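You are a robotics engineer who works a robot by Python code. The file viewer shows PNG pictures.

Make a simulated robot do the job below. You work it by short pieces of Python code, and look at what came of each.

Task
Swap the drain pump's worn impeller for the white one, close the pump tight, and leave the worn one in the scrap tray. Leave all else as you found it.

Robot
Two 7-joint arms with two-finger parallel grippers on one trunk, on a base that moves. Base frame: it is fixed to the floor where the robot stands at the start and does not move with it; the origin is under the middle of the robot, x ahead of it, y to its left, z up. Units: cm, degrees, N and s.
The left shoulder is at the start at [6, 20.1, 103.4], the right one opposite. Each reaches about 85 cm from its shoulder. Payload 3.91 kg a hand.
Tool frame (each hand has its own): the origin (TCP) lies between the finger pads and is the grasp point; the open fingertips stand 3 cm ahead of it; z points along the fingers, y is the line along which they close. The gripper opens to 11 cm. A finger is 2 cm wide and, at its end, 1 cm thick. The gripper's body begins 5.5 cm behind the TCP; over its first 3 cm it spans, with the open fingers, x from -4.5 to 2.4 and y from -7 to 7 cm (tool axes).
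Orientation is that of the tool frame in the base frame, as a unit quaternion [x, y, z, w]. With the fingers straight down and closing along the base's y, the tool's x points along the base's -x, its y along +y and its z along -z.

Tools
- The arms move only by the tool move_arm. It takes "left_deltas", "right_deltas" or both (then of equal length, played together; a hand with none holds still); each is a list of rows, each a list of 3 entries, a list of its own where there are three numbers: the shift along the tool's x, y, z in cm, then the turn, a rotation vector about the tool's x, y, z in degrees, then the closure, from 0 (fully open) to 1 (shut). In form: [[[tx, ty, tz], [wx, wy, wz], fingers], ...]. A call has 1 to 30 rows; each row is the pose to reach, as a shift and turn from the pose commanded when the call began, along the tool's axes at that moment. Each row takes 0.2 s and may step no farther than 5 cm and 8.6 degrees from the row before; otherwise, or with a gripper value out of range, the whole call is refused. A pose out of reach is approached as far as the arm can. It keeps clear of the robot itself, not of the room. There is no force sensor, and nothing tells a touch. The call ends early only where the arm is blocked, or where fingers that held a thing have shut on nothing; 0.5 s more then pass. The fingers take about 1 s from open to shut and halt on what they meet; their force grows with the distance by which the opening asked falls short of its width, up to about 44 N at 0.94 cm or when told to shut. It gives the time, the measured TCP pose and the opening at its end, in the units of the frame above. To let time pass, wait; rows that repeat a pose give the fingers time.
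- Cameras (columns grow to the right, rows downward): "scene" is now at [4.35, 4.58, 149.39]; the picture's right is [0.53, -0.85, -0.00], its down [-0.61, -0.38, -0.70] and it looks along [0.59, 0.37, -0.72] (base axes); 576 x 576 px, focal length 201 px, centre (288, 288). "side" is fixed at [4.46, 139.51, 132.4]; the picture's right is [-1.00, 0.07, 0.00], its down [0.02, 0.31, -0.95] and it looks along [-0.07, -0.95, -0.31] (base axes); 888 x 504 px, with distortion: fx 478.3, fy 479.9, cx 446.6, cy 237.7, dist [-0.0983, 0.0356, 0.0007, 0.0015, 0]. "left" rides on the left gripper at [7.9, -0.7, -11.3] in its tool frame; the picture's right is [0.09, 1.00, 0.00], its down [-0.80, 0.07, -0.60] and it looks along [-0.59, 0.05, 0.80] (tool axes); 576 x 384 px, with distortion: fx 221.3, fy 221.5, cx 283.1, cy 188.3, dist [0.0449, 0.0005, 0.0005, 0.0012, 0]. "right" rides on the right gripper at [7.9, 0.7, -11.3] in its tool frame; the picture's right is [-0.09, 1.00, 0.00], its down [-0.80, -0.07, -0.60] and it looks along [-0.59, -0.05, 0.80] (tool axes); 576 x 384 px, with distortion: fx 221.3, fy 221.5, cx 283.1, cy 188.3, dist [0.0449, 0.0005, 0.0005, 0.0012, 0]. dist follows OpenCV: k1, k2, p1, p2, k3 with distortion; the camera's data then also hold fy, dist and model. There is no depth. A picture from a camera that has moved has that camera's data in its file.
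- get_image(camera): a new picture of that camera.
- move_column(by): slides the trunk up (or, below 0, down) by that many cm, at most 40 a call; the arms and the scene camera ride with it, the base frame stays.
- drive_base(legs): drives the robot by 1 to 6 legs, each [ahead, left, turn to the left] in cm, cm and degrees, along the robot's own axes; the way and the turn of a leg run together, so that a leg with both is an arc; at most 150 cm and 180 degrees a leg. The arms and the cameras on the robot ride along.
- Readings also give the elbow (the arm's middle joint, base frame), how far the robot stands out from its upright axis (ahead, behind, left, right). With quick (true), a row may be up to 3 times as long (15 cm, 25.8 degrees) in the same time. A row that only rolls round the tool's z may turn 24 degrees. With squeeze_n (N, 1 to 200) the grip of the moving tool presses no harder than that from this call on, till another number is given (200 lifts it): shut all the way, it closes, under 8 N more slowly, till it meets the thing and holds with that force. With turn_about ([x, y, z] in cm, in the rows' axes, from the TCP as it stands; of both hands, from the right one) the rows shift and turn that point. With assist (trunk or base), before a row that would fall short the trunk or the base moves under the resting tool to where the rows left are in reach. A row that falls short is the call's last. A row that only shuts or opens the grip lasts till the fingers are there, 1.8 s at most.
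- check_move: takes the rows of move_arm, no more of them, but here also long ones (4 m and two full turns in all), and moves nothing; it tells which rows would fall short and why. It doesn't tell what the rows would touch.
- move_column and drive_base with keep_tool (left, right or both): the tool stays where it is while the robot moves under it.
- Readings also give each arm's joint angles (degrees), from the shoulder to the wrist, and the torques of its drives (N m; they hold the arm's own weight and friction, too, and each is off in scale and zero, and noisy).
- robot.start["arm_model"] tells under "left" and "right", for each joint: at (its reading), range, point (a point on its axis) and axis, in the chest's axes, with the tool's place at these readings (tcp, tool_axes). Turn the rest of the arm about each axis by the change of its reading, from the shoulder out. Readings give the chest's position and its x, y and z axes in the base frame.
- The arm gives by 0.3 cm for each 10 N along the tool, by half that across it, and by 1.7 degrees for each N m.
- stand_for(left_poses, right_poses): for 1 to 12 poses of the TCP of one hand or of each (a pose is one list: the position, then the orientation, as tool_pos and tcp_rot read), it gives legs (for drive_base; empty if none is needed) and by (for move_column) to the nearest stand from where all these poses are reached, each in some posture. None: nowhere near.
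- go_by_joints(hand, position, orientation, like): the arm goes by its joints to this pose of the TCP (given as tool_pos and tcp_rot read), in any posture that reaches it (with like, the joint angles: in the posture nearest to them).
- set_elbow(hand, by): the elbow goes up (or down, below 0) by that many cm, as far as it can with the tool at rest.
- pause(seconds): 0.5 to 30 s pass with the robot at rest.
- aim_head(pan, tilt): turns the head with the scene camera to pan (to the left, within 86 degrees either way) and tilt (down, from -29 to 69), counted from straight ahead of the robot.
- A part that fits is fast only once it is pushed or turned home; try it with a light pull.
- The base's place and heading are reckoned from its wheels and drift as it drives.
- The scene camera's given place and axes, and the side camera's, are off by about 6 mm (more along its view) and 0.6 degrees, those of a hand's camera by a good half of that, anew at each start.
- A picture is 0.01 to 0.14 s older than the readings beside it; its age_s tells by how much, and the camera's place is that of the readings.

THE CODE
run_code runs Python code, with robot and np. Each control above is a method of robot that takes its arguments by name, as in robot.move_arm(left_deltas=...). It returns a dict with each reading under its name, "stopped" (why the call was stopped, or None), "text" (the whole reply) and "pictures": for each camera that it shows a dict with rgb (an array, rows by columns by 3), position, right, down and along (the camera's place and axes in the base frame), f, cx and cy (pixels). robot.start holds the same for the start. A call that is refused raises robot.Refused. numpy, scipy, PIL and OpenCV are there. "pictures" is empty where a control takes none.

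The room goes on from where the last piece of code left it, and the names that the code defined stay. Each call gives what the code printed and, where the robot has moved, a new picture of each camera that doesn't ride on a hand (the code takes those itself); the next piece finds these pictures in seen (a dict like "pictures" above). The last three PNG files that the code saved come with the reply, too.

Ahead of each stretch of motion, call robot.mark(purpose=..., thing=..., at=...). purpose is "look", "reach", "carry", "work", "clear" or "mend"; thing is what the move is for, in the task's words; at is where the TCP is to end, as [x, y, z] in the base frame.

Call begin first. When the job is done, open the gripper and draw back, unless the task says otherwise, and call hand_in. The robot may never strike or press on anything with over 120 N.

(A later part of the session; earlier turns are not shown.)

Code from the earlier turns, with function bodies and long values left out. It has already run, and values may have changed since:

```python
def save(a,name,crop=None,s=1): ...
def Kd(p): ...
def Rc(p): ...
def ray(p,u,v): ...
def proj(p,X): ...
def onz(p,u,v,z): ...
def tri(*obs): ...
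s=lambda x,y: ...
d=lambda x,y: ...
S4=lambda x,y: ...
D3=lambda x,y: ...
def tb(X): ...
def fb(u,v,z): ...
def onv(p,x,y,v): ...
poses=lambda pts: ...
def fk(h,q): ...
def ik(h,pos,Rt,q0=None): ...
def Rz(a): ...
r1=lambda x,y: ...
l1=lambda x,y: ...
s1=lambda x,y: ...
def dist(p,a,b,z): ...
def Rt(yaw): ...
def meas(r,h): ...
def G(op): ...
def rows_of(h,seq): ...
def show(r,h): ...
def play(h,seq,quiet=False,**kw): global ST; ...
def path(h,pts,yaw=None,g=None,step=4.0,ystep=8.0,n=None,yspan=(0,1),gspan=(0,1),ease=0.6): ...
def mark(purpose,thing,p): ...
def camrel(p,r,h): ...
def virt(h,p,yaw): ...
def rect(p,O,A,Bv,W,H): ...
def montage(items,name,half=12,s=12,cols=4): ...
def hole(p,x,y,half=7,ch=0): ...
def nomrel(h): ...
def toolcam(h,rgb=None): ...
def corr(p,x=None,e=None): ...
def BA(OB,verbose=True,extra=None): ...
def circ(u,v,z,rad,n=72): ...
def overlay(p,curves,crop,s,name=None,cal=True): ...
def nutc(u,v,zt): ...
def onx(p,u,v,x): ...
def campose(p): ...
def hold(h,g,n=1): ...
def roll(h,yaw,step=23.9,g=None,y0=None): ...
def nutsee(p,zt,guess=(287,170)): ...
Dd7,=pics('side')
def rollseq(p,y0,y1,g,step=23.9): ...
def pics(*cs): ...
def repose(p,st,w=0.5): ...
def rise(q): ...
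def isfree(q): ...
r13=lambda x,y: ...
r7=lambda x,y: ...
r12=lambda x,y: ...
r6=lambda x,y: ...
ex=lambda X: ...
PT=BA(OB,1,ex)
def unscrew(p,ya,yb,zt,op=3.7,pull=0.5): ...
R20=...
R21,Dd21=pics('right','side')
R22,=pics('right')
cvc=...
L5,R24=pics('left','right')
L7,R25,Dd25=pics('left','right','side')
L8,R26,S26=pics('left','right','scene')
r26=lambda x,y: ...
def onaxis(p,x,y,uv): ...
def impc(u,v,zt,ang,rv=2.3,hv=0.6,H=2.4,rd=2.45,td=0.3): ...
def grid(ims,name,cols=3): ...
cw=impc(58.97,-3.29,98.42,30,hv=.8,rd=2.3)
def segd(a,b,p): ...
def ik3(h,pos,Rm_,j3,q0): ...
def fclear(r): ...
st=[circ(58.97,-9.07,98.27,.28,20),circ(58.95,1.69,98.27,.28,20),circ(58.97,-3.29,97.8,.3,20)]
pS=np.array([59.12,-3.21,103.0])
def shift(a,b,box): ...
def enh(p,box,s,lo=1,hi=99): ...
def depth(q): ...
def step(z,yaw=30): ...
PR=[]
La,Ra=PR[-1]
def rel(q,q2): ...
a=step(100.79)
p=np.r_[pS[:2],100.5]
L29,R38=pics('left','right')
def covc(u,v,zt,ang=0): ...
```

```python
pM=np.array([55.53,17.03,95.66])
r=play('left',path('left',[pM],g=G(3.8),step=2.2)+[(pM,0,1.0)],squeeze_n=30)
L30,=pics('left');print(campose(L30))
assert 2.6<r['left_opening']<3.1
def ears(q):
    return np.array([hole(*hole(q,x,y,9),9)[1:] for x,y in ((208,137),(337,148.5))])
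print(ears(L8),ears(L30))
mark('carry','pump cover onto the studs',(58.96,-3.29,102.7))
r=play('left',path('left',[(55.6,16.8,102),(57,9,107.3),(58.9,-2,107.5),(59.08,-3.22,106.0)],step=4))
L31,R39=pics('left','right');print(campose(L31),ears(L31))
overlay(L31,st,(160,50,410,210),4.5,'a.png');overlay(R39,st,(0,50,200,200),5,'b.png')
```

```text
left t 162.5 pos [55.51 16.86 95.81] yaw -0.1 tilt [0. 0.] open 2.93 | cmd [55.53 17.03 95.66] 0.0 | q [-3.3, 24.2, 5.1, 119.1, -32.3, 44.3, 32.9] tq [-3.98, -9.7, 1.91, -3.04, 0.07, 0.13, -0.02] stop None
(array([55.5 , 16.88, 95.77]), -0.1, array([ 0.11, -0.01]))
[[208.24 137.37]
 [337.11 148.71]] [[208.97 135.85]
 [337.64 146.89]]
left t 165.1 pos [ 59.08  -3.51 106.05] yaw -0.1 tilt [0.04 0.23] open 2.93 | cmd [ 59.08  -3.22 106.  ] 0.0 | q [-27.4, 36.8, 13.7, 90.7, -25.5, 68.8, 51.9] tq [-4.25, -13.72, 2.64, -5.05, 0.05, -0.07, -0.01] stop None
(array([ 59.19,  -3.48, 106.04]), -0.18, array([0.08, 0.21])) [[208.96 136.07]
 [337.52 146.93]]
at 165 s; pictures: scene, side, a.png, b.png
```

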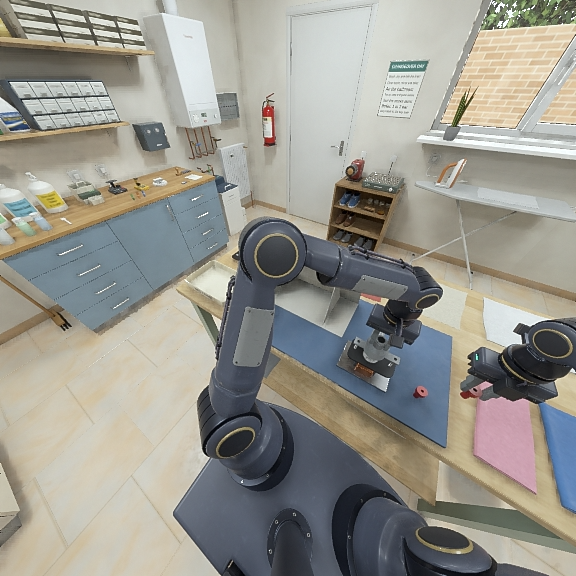

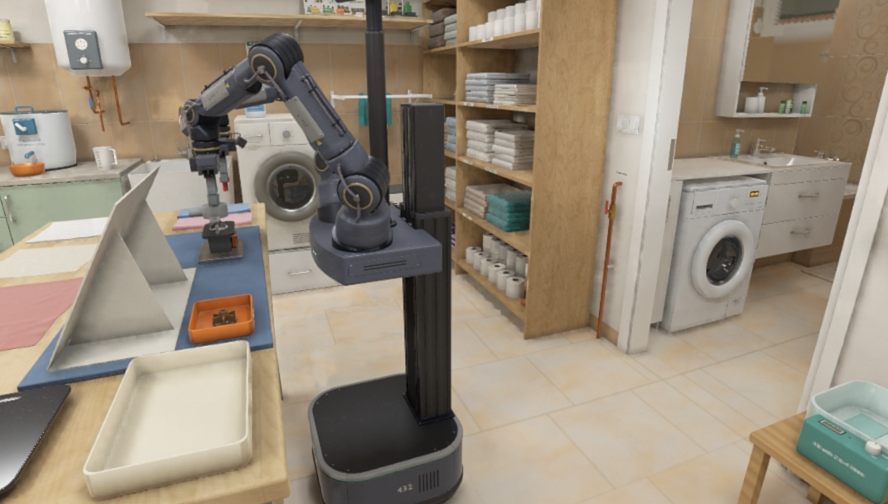

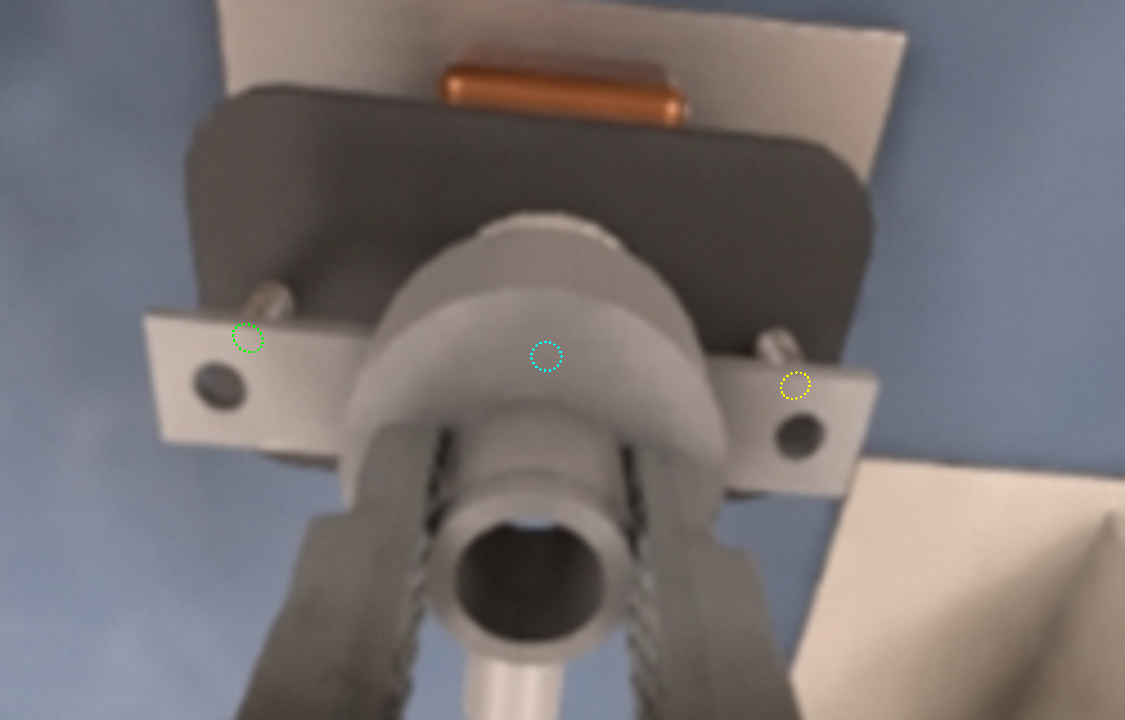

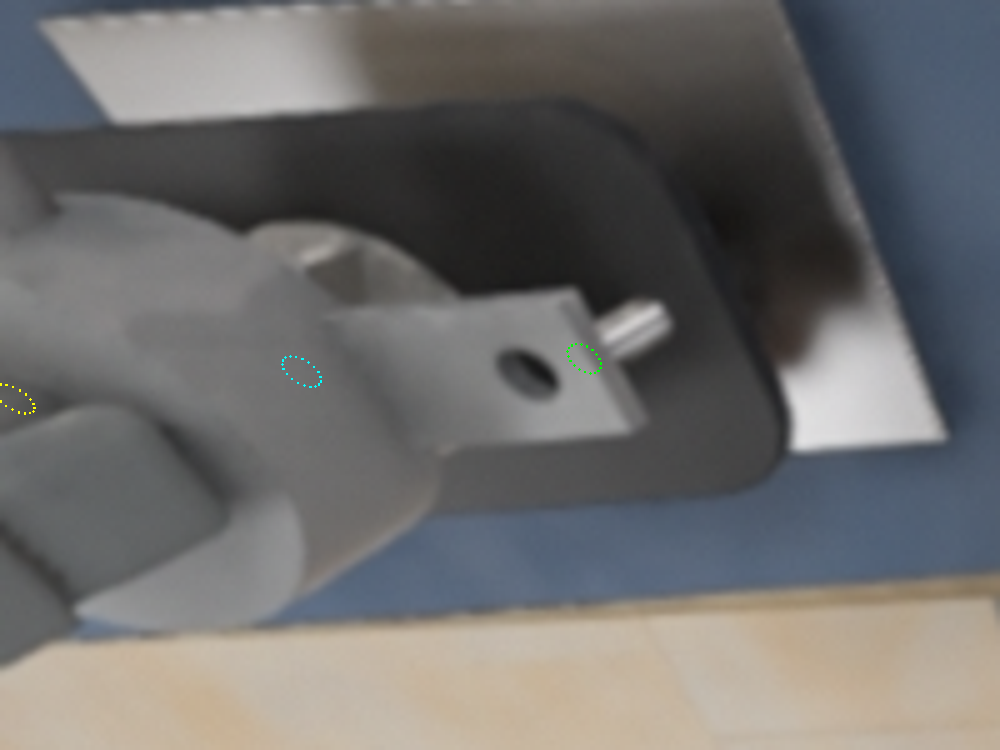

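```python
def earpos(q):
    e=ears(q);z=campose(q)[0][2]-6.22
    return np.array([tb(onz(corr(q),x,y,z)) for x,y in e])
print('L7',earpos(L7) if False else '', 'L31',earpos(L31))
X,e=tri((corr(L31),160+220/4.5,50+386/4.5),(corr(R39),528/5,50+374/5));print(tb(X),e)
print('stud base seen by right',onaxis(corr(R39),655/5,50+316/5,(58.97,-9.07)))
print('plate corner by left',tb(onz(corr(L31),160+908/4.5,50+31/4.5,90.1)),PT['pNL'])
print('stud bases by left',tb(onz(corr(L31),160+276/4.5,50+299/4.5,95.95)),tb(onz(corr(L31),160+775/4.5,50+344/4.5,95.95)))
```

```text
L7  L31 [[59.32 -9.23 99.82]
 [59.3   1.54 99.82]]
[59.26 -9.22 99.88] [0.01 0.01]
stud base seen by right [59.01 -9.06 95.82]
plate corner by left [53.57  4.6  90.1 ] [53.55  4.71 90.1 ]
stud bases by left [58.99 -9.04 95.95] [58.98  1.71 95.95]
at 165 s; pictures: none, as the robot has not moved
```

```python
pC2=np.array([59.08-0.30,-3.22+0.13,105.25])
r=play('left',path('left',[pC2],step=0.6))
L32,=pics('left');E=earpos(L32);print(campose(L32),E)
err=np.array([[58.98,-9.06],[58.97,1.70]])-E[:,:2];print(err)
pC2[:2]+=0.7*err.mean(0)
r=play('left',[(np.r_[pC2[:2],z],0,1.0) for z in (105.15,104.9,104.65,104.4)])
L33,R40=pics('left','right');cp=campose(L33);print(cp)
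if cp[0][2]<104.65:
    r=play('left',[(np.r_[pC2[:2],z],0,1.0) for z in (103.9,103.3,102.9,102.6,102.35)])
L34,R41=pics('left','right');print(campose(L34))
grid([overlay(q,st,(160,50,410,210),4) for q in (L5,L34)],'a.png',1);grid([overlay(q,st,(0,70,170,170),5) for q in (R24,R41)],'b.png',1)
```

```text
left t 165.9 pos [ 58.86  -3.43 105.3 ] yaw -0.1 tilt [0.04 0.23] open 2.93 | cmd [ 58.78  -3.09 105.25] 0.0 | q [-27.3, 36.8, 13.5, 92.4, -25.8, 67.2, 52.4] tq [-4.16, -12.67, 2.15, -4.98, -0.02, -0.05, -0.04] stop None
(array([ 58.85,  -3.45, 105.25]), -0.14, array([0.03, 0.2 ])) [[58.98 -9.2  99.03]
 [58.96  1.56 99.03]]
[[0.   0.14]
 [0.01 0.14]]
left t 167.2 pos [ 58.68  -3.12 104.53] yaw -0.3 tilt [ 0.08 -0.24] open 2.93 | cmd [ 58.79  -2.99 104.4 ] 0.0 | q [-26.8, 37.0, 13.3, 93.5, -26.0, 65.5, 52.3] tq [-4.24, -12.16, 1.59, -3.96, -0.1, 0.51, 0.1] stop None
(array([ 58.74,  -3.12, 104.53]), -0.34, array([ 0.08, -0.22]))
left t 168.4 pos [ 58.82  -3.19 102.79] yaw -0.2 tilt [ 0.11 -0.02] open 2.93 | cmd [ 58.79  -2.99 102.35] 0.0 | q [-26.7, 38.5, 12.6, 94.7, -26.8, 62.9, 53.0] tq [-3.62, -9.27, 1.77, -2.89, 0.32, 0.48, 0.03] stop None
(array([ 58.83,  -3.19, 102.79]), -0.24, array([0.18, 0.02]))
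at 168 s; pictures: scene, side, a.png, b.png
```

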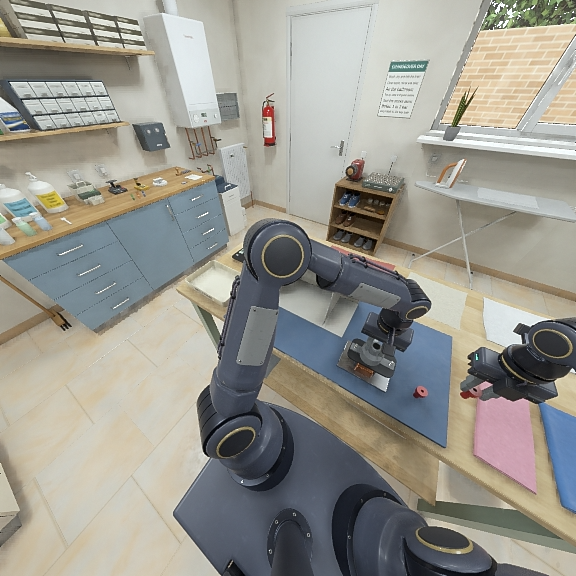

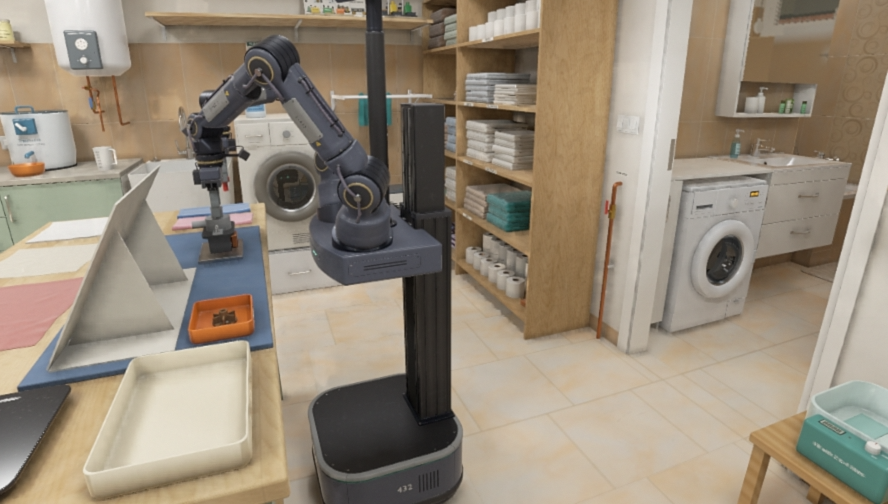

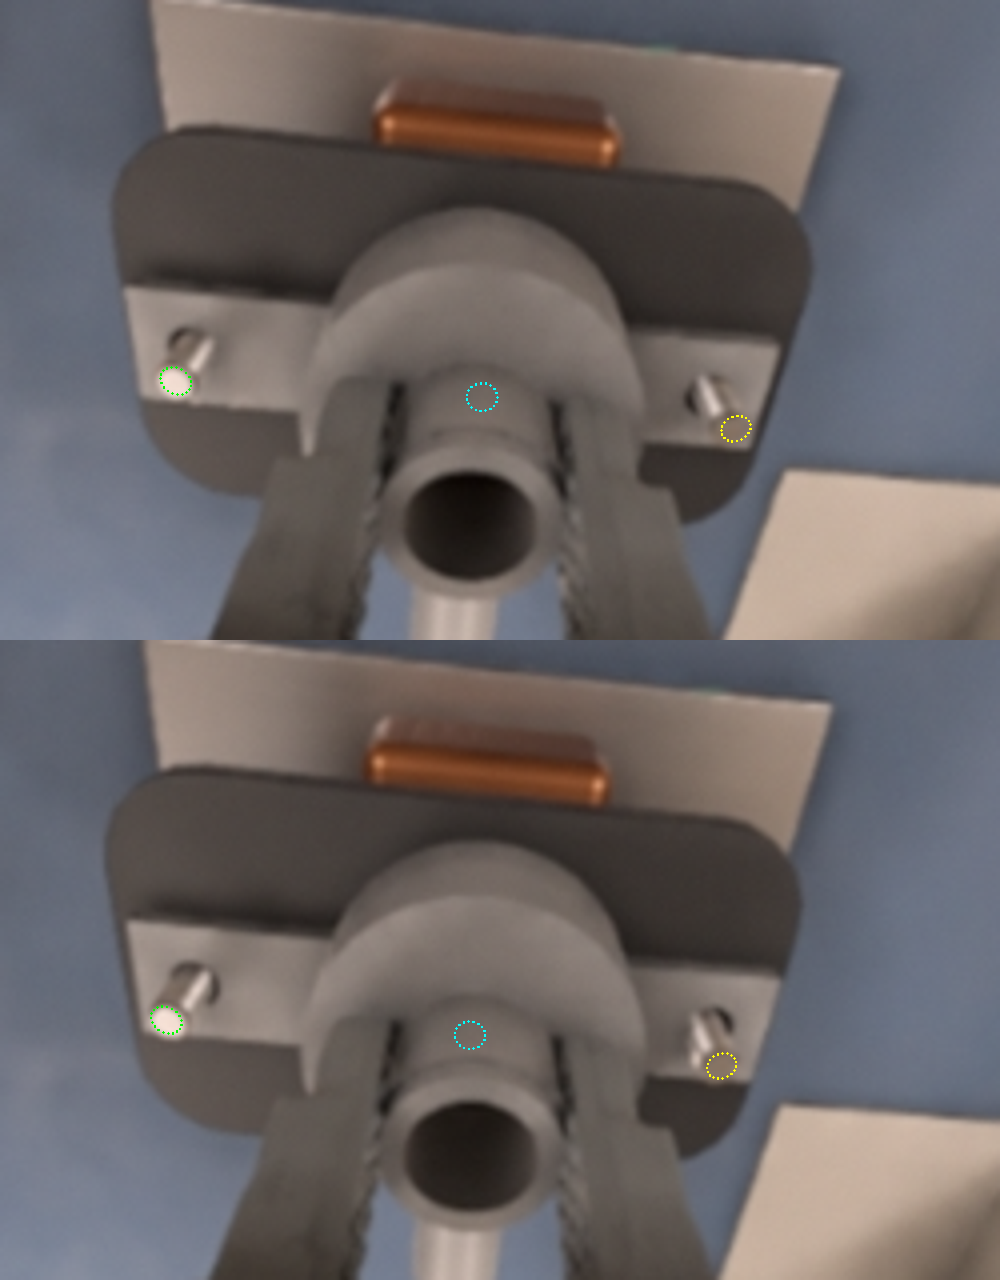

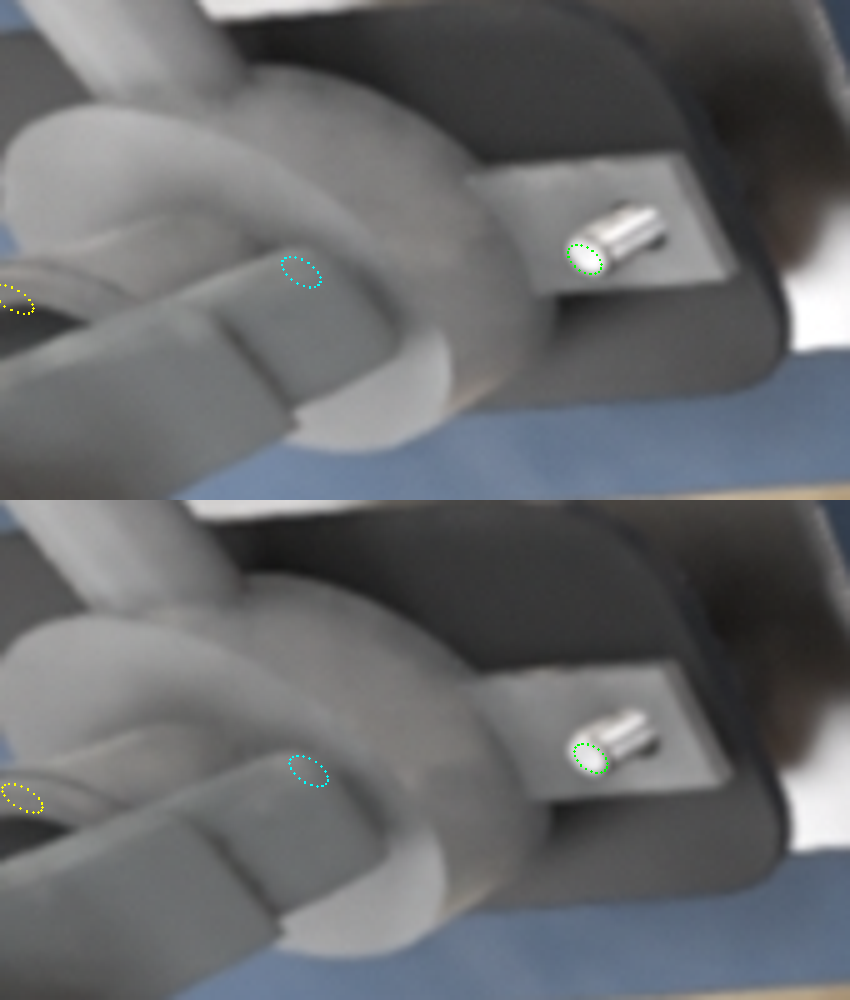

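```python
p=np.array([58.85,-3.17,102.58])
r=play('left',[(p,0,1.0)])
L35,=pics('left');print(campose(L35))
mark('clear','pump cover',(54,24.5,112))
r=play('left',[(p,0,G(4.6))],quiet=True)
r=play('left',path('left',[(58.8,-3.1,107),(57,7,111),(54,24.5,112)],step=4.5))
L36,R42,Dd42=pics('left','right','side')
print('held nut px',hole(R42,286,168.5,11)[1:],hole(R21,286,168.5,11)[1:],shift(R22,R42,(272,130,302,182)))
grid([overlay(q,cvc[:3]+st[:2],(0,40,200,170),5) for q in (R22,R42)],'a.png',1)
overlay(L36,cvc[:3]+st[:2],(0,30,260,200),4.5,'b.png')
grid([overlay(q,[],(185,195,255,265),9) for q in (Dd21,Dd42)],'c.png',2)
print('cover in side cam',shift(Dd21,Dd42,(190,211,212,228)))
```

```text
left t 169.1 pos [ 58.83  -3.22 102.68] yaw -0.2 tilt [-0.11  0.02] open 2.93 | cmd [ 58.85  -3.17 102.58] 0.0 | q [-26.8, 38.7, 12.6, 94.4, -26.7, 63.2, 53.0] tq [-4.81, -11.85, 2.39, -4.59, 0.06, -0.14, 0.07] stop None
(array([ 58.79,  -3.26, 102.77]), -0.24, array([-0.08,  0.02]))
left t 173.3 pos [ 54.05  24.37 111.96] yaw -0.2 tilt [-0.11  0.02] open 4.63 | cmd [ 54.   24.5 112. ] 0.0 | q [-0.9, 2.4, 4.4, 106.5, -21.0, 74.1, 11.6] tq [-2.56, -6.08, 2.15, -5.24, -0.04, -0.04, 0.05] stop None
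held nut px (np.float64(286.111321884984), np.float64(168.15590055910542)) (np.float64(286.2646993702027), np.float64(168.20326953355638)) (array([-0.02,  0.01]), 0.999)
cover in side cam (array([ 0.47, -0.08]), 0.989)
at 173 s; pictures: scene, side, a.png, b.png, c.png
```

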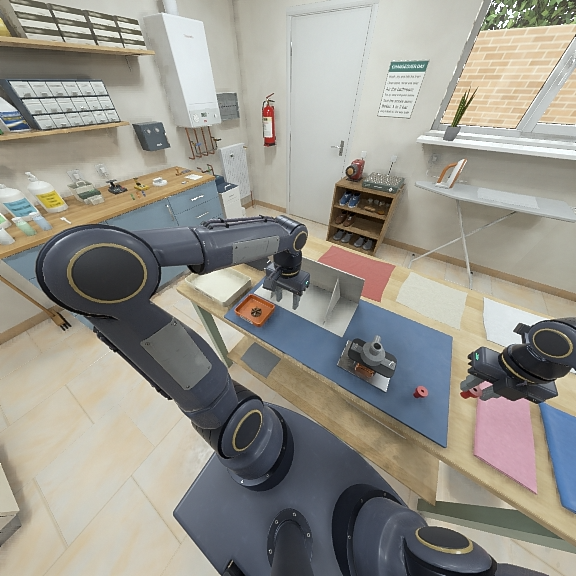

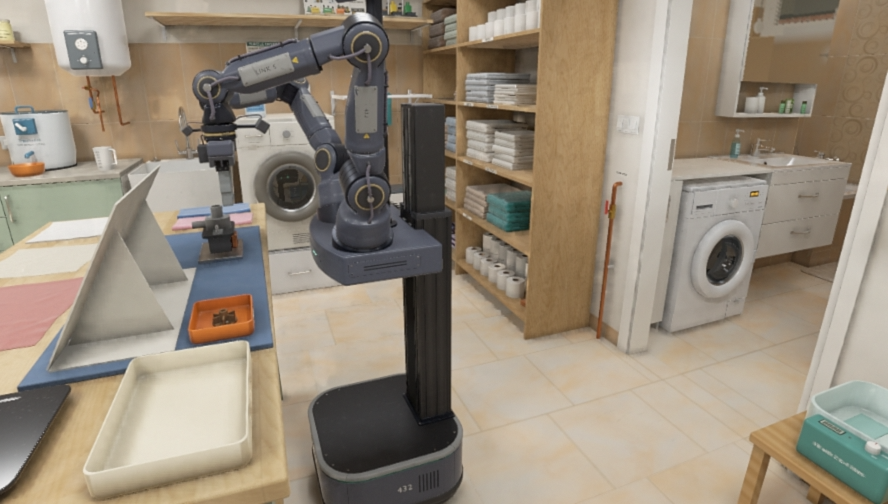

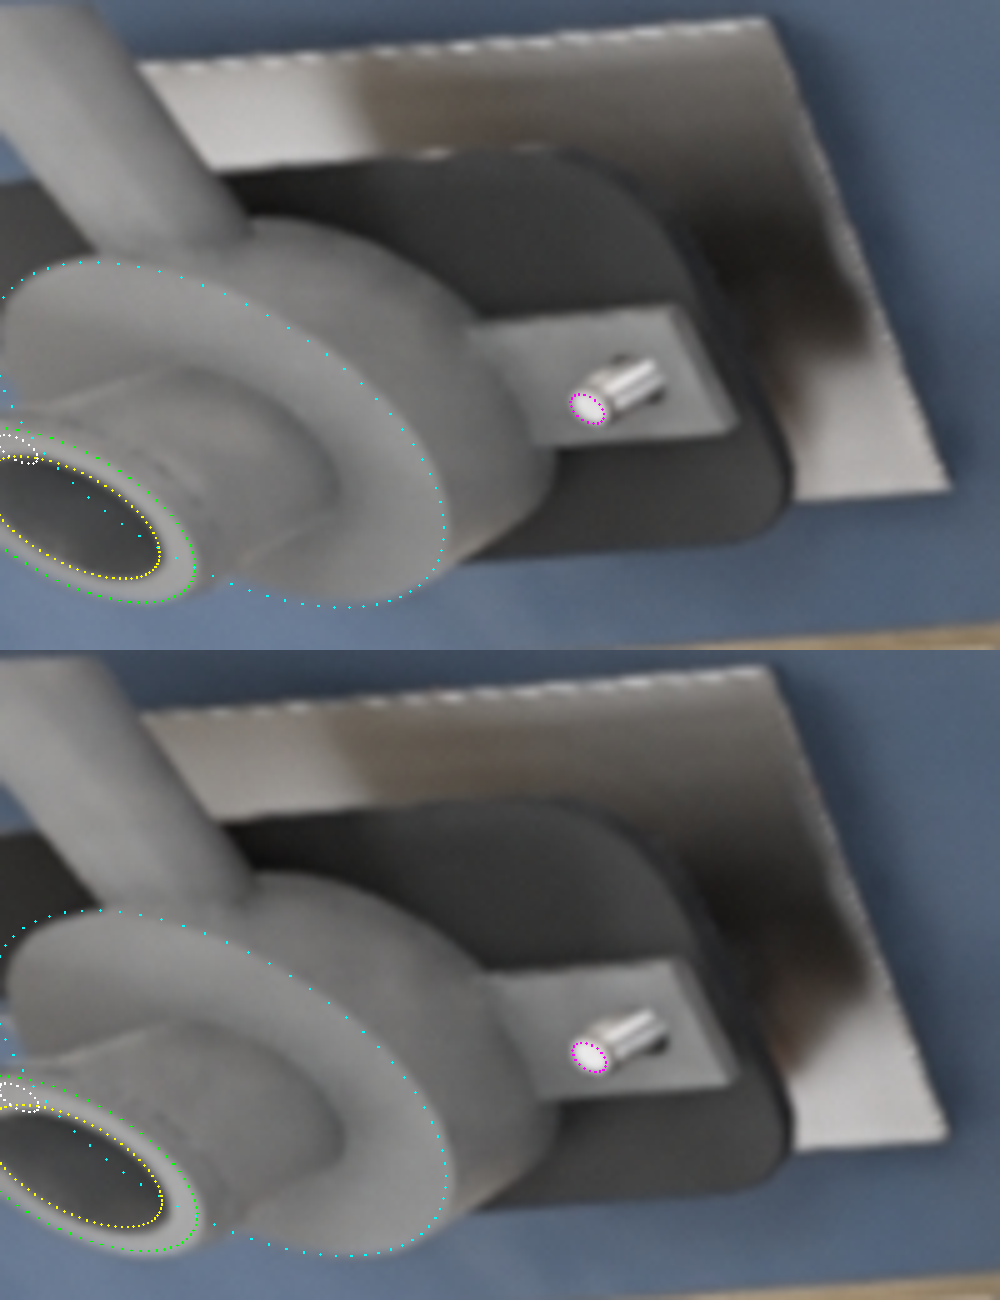

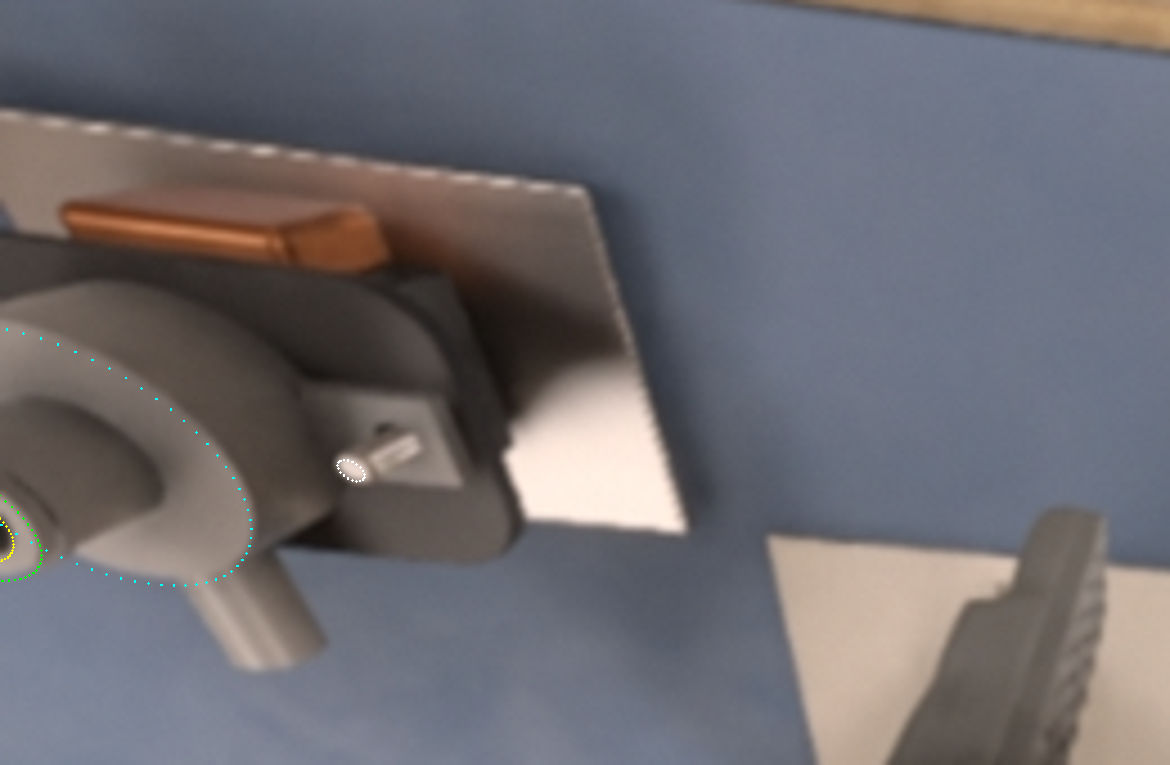

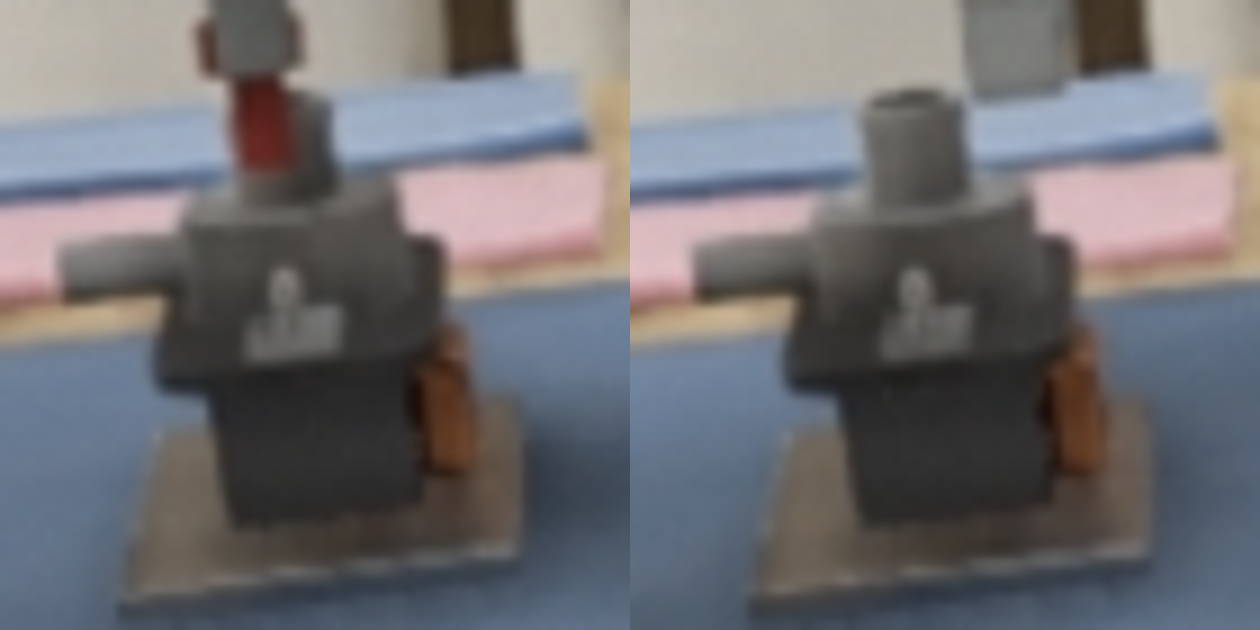

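```python
mark('carry','left thumb nut onto its stud',(58.96,1.69,103.4))
r=play('right',path('right',[(58.3,-10,110.5),(59.0,0.8,110),(59.11,1.7,107.5),(59.11,1.7,105.1)],yaw=194,step=4),squeeze_n=35)
R43,L37,Dd43=pics('right','left','side');print(campose(R43),hole(R43,286,168.5,11)[1:])
def nutc(u,v,zt): return [circ(u,v,zt,1.45),circ(u,v,zt-1.2,1.45),circ(u,v,zt-4.3,0.8,36)]
cp=campose(R43)[0]
cvn=nutc(58.96,1.69,cp[2]-2.05)+st[:2]
overlay(R43,cvn,(230,90,350,200),7,'a.png');overlay(L37,cvn,(0,90,140,190),7,'b.png');save(Dd43['rgb'],'c.png',(195,190,245,245),14)
print(campose(R20),campose(R21))
```

```text
right t 176.2 pos [ 59.02   1.77 105.12] yaw -166.0 tilt [-0.11  0.  ] open 2.69 | cmd [ 59.11   1.7  105.1 ] 194.0 | q [0.6, 54.9, 62.6, 90.9, -57.5, 86.7, -119.4] tq [-5.75, -13.18, 4.86, -3.79, 0.06, 0.1, 0.01] stop None
(array([ 59.06,   1.85, 105.13]), -165.92, array([-0.15, -0.03])) (np.float64(286.279422739245), np.float64(168.54039727831432))
(array([ 58.93,   1.7 , 103.61]), -165.75, array([-0.13, -0.11])) (array([ 58.92,   1.68, 107.65]), -174.08, array([-0.09, -0.09]))
at 176 s; pictures: scene, side, a.png, b.png, c.png
```

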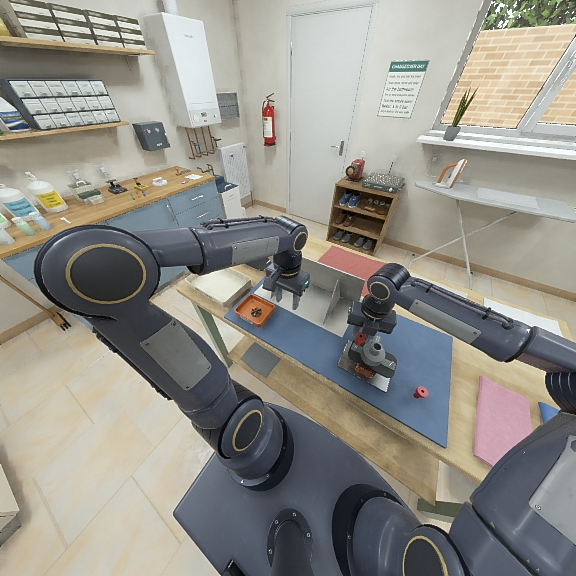

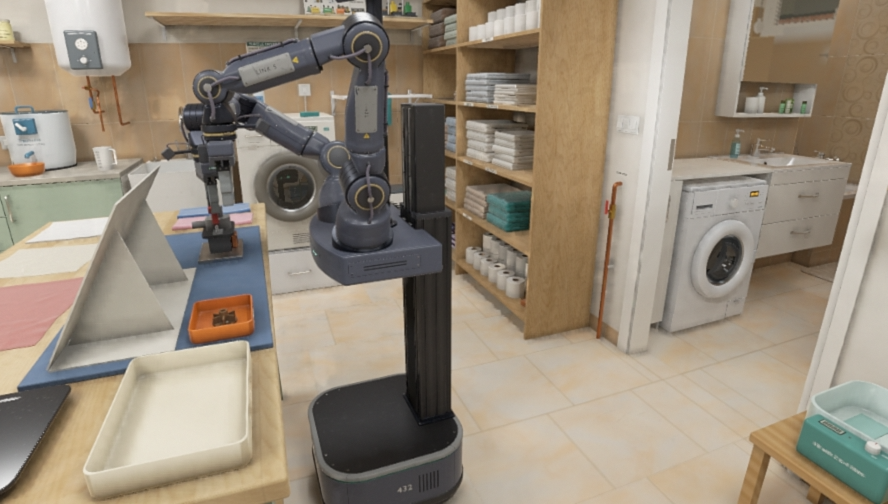

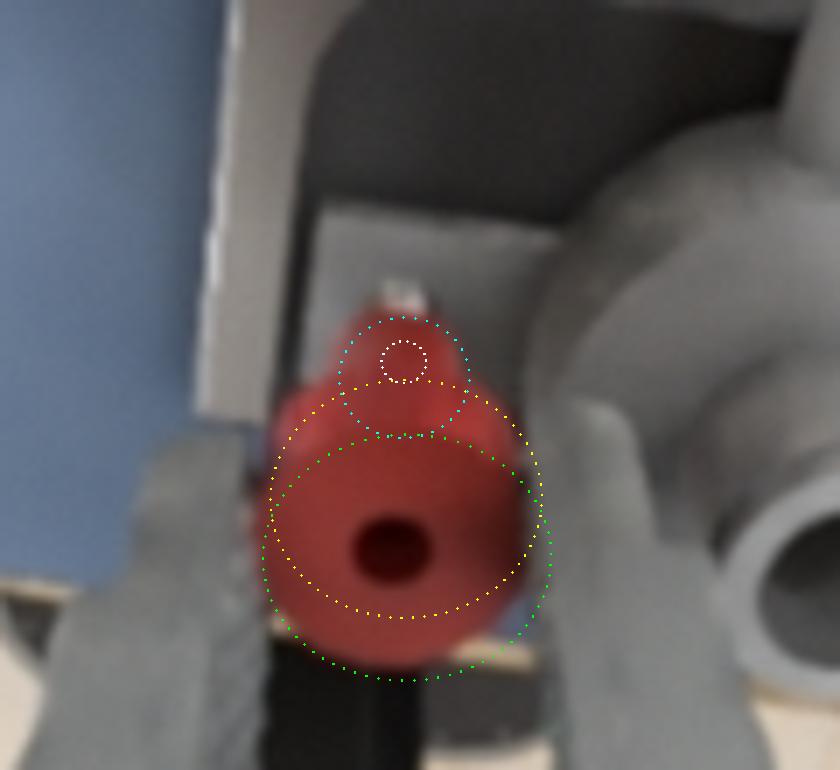

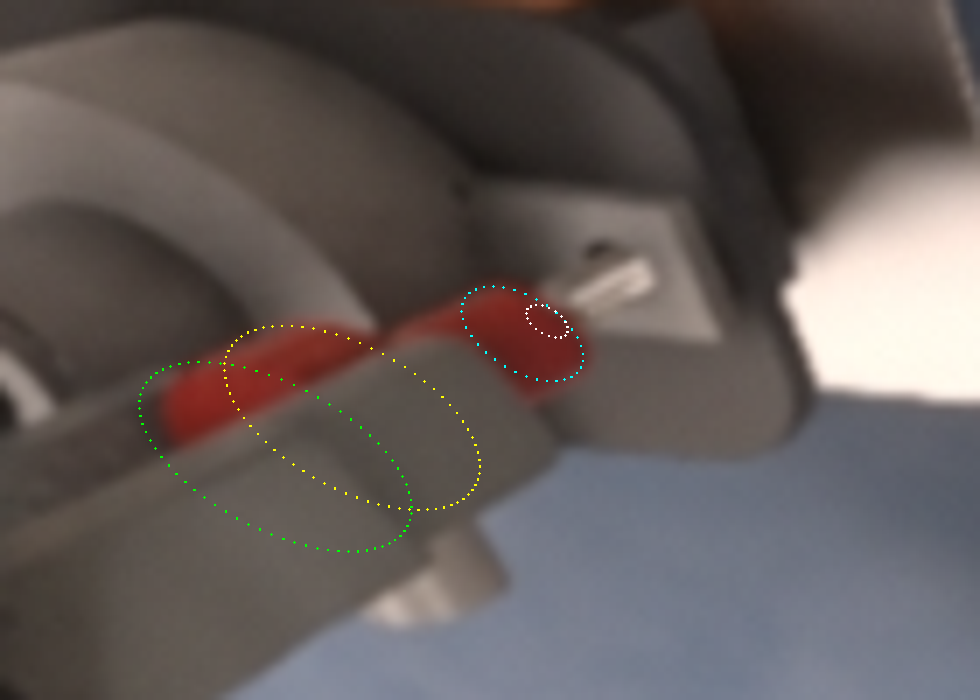

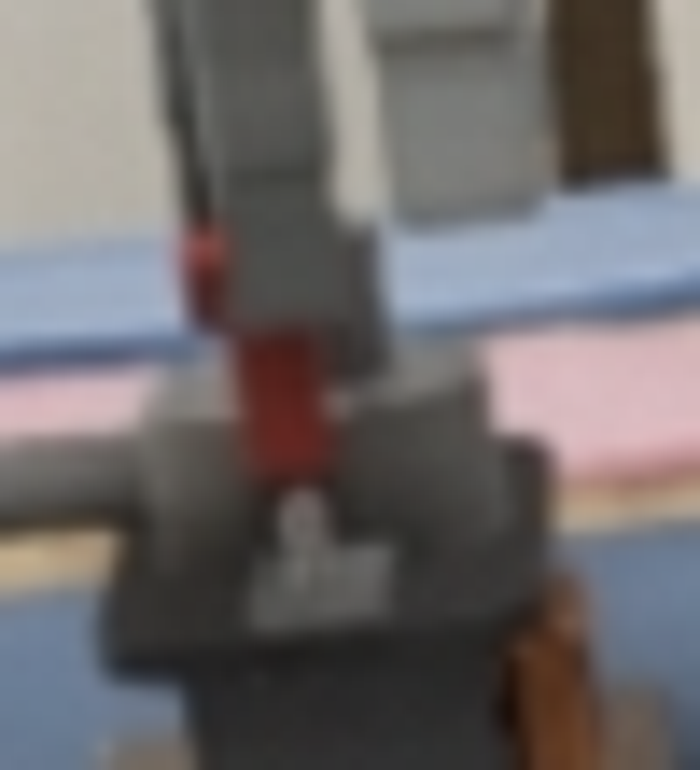

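```python
xy=np.array([59.03,1.62])
r=play('right',[(np.r_[xy,z],194,1.0) for z in (104.95,104.7,104.45,104.2,103.95)])
R44,=pics('right');cp=campose(R44);print(cp,hole(R44,286,168.5,11)[1:])
if cp[0][2]<104.2:
    xy=np.array([59.08,1.66])
    r=play('right',[(np.r_[xy,z],194,1.0) for z in (103.6,103.3,103.1)])
R45,L38,Dd45=pics('right','left','side');cp=campose(R45);print(cp,hole(R45,286,168.5,11)[1:])
cvn=nutc(58.96,1.69,cp[0][2]-2.05)+st[:2]
overlay(R45,cvn,(230,90,350,200),7,'a.png');save(Dd45['rgb'],'c.png',(195,190,245,245),14)
```

```text
right t 177.4 pos [ 58.68   1.54 104.1 ] yaw -166.0 tilt [0. 0.] open 2.69 | cmd [ 59.03   1.62 103.95] 194.0 | q [1.1, 55.3, 61.9, 92.5, -58.2, 85.1, -118.6] tq [-4.95, -13.62, 5.05, -2.93, 0.29, 0.2, 0.0] stop None
(array([ 58.73,   1.63, 104.09]), -165.98, array([-0.01, -0.04])) (np.float64(286.33552458296754), np.float64(168.54320676031608))
right t 178.2 pos [ 58.92   1.74 103.28] yaw -166.0 tilt [-0.23  0.01] open 2.69 | cmd [ 59.08   1.66 103.1 ] 194.0 | q [1.2, 55.9, 61.4, 92.6, -58.7, 84.5, -118.6] tq [-4.18, -12.0, 3.68, -2.89, -0.41, -0.2, -0.08] stop None
(array([ 58.91,   1.71, 103.3 ]), -165.93, array([-0.25, -0.01])) (np.float64(286.37479982206406), np.float64(168.5156583629893))
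at 178 s; pictures: scene, side, a.png, c.png
```

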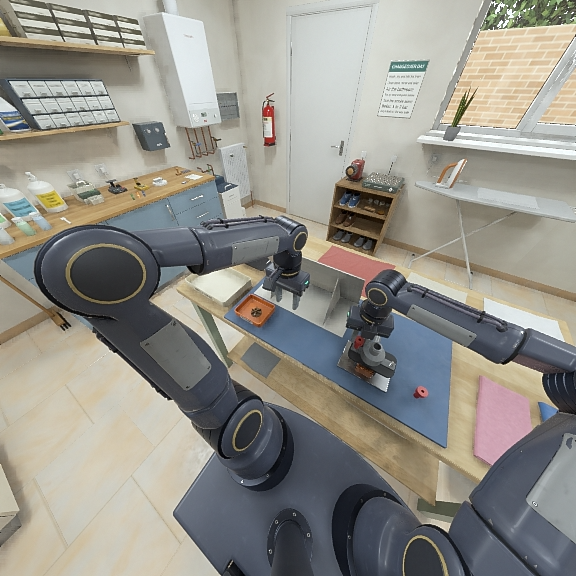

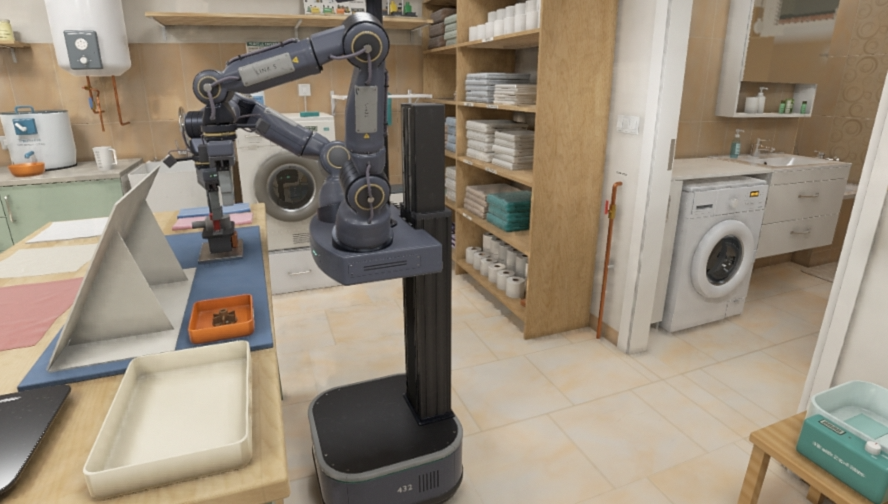

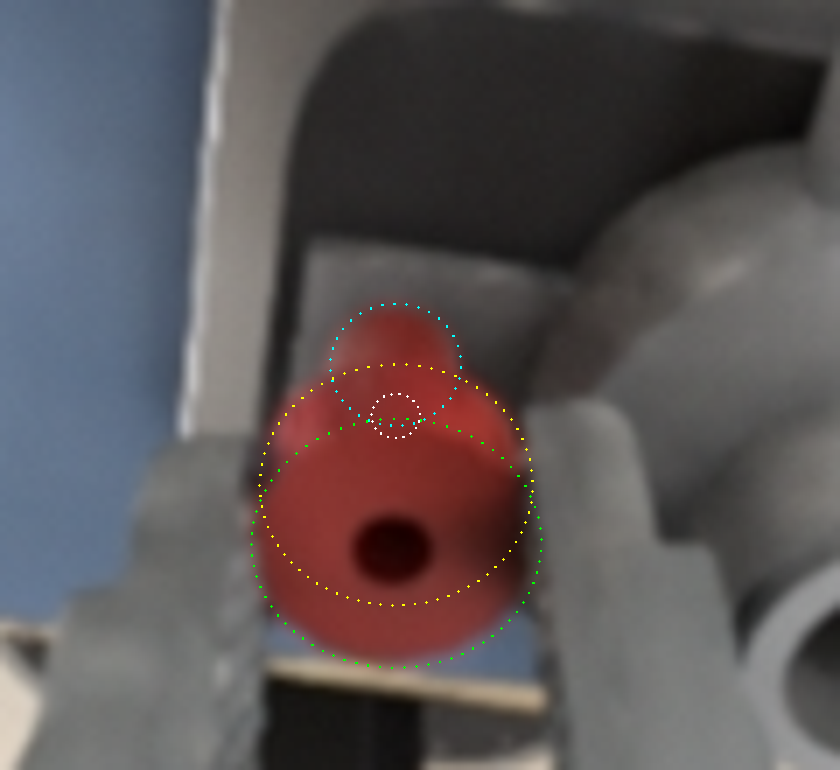

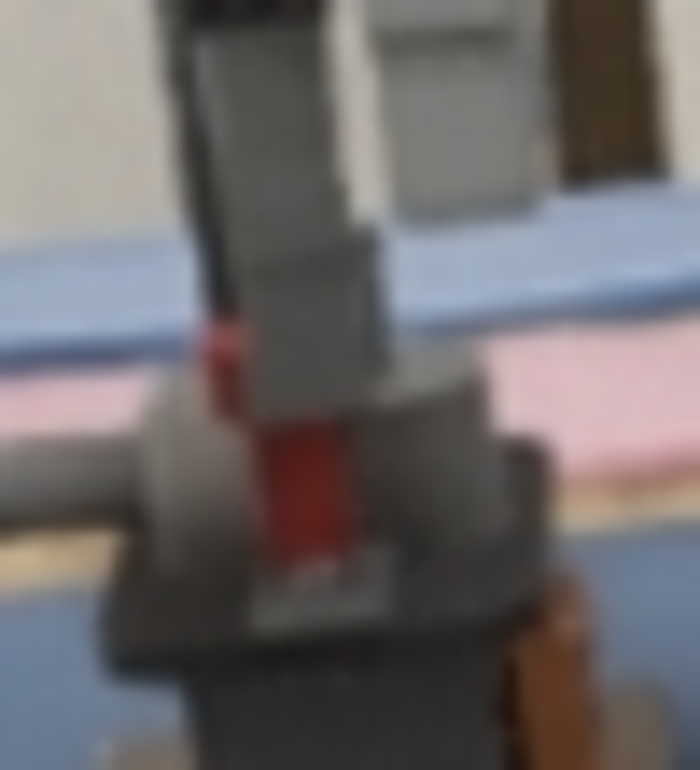

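```python
mark('work','screw the left thumb nut down',(58.96,1.69,102.8))
p=np.array([59.1,1.68,102.98])
r=play('right',[(p,186,1.0)]+rollseq(p,186,-100,1.0))
R46,=pics('right');print(campose(R46),hole(R46,286,168.5,11)[1:])
r=play('right',[(p+[0,0,.25],-108,1.0),(p+[0,0,.42],-116,1.0)])
R47,L39,Dd47=pics('right','left','side');print(campose(R47),hole(R47,286,168.5,11)[1:])
grid([overlay(q,[],(195,190,245,245),10) for q in (Dd45,Dd47,Dd7)],'a.png',3)
```

```text
right t 181.3 pos [ 58.88   1.69 103.19] yaw -100.0 tilt [ 0.06 -0.1 ] open 2.69 | cmd [ 59.1    1.68 102.98] -100.0 | q [-35.2, 38.8, 2.0, 92.7, -19.6, 62.4, 147.9] tq [-4.99, -10.16, 1.72, -5.17, 0.27, -0.52, 0.05] stop None
(array([ 58.9 ,   1.65, 103.23]), -99.95, array([-0.01, -0.13])) (np.float64(286.1223496697949), np.float64(168.34449947862356))
right t 182.0 pos [ 58.86   1.69 103.19] yaw -116.0 tilt [-0.17 -0.2 ] open 2.69 | cmd [ 59.1    1.68 103.4 ] -116.0 | q [-37.1, 38.7, -0.5, 92.7, -17.9, 62.2, 162.7] tq [-6.42, -14.3, 2.57, -7.26, 0.46, -0.21, 0.02] stop None
(array([ 58.92,   1.65, 103.21]), -115.99, array([-0.14, -0.24])) (np.float64(286.02038361216046), np.float64(168.4656750314805))
at 182 s; pictures: scene, side, a.png
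```

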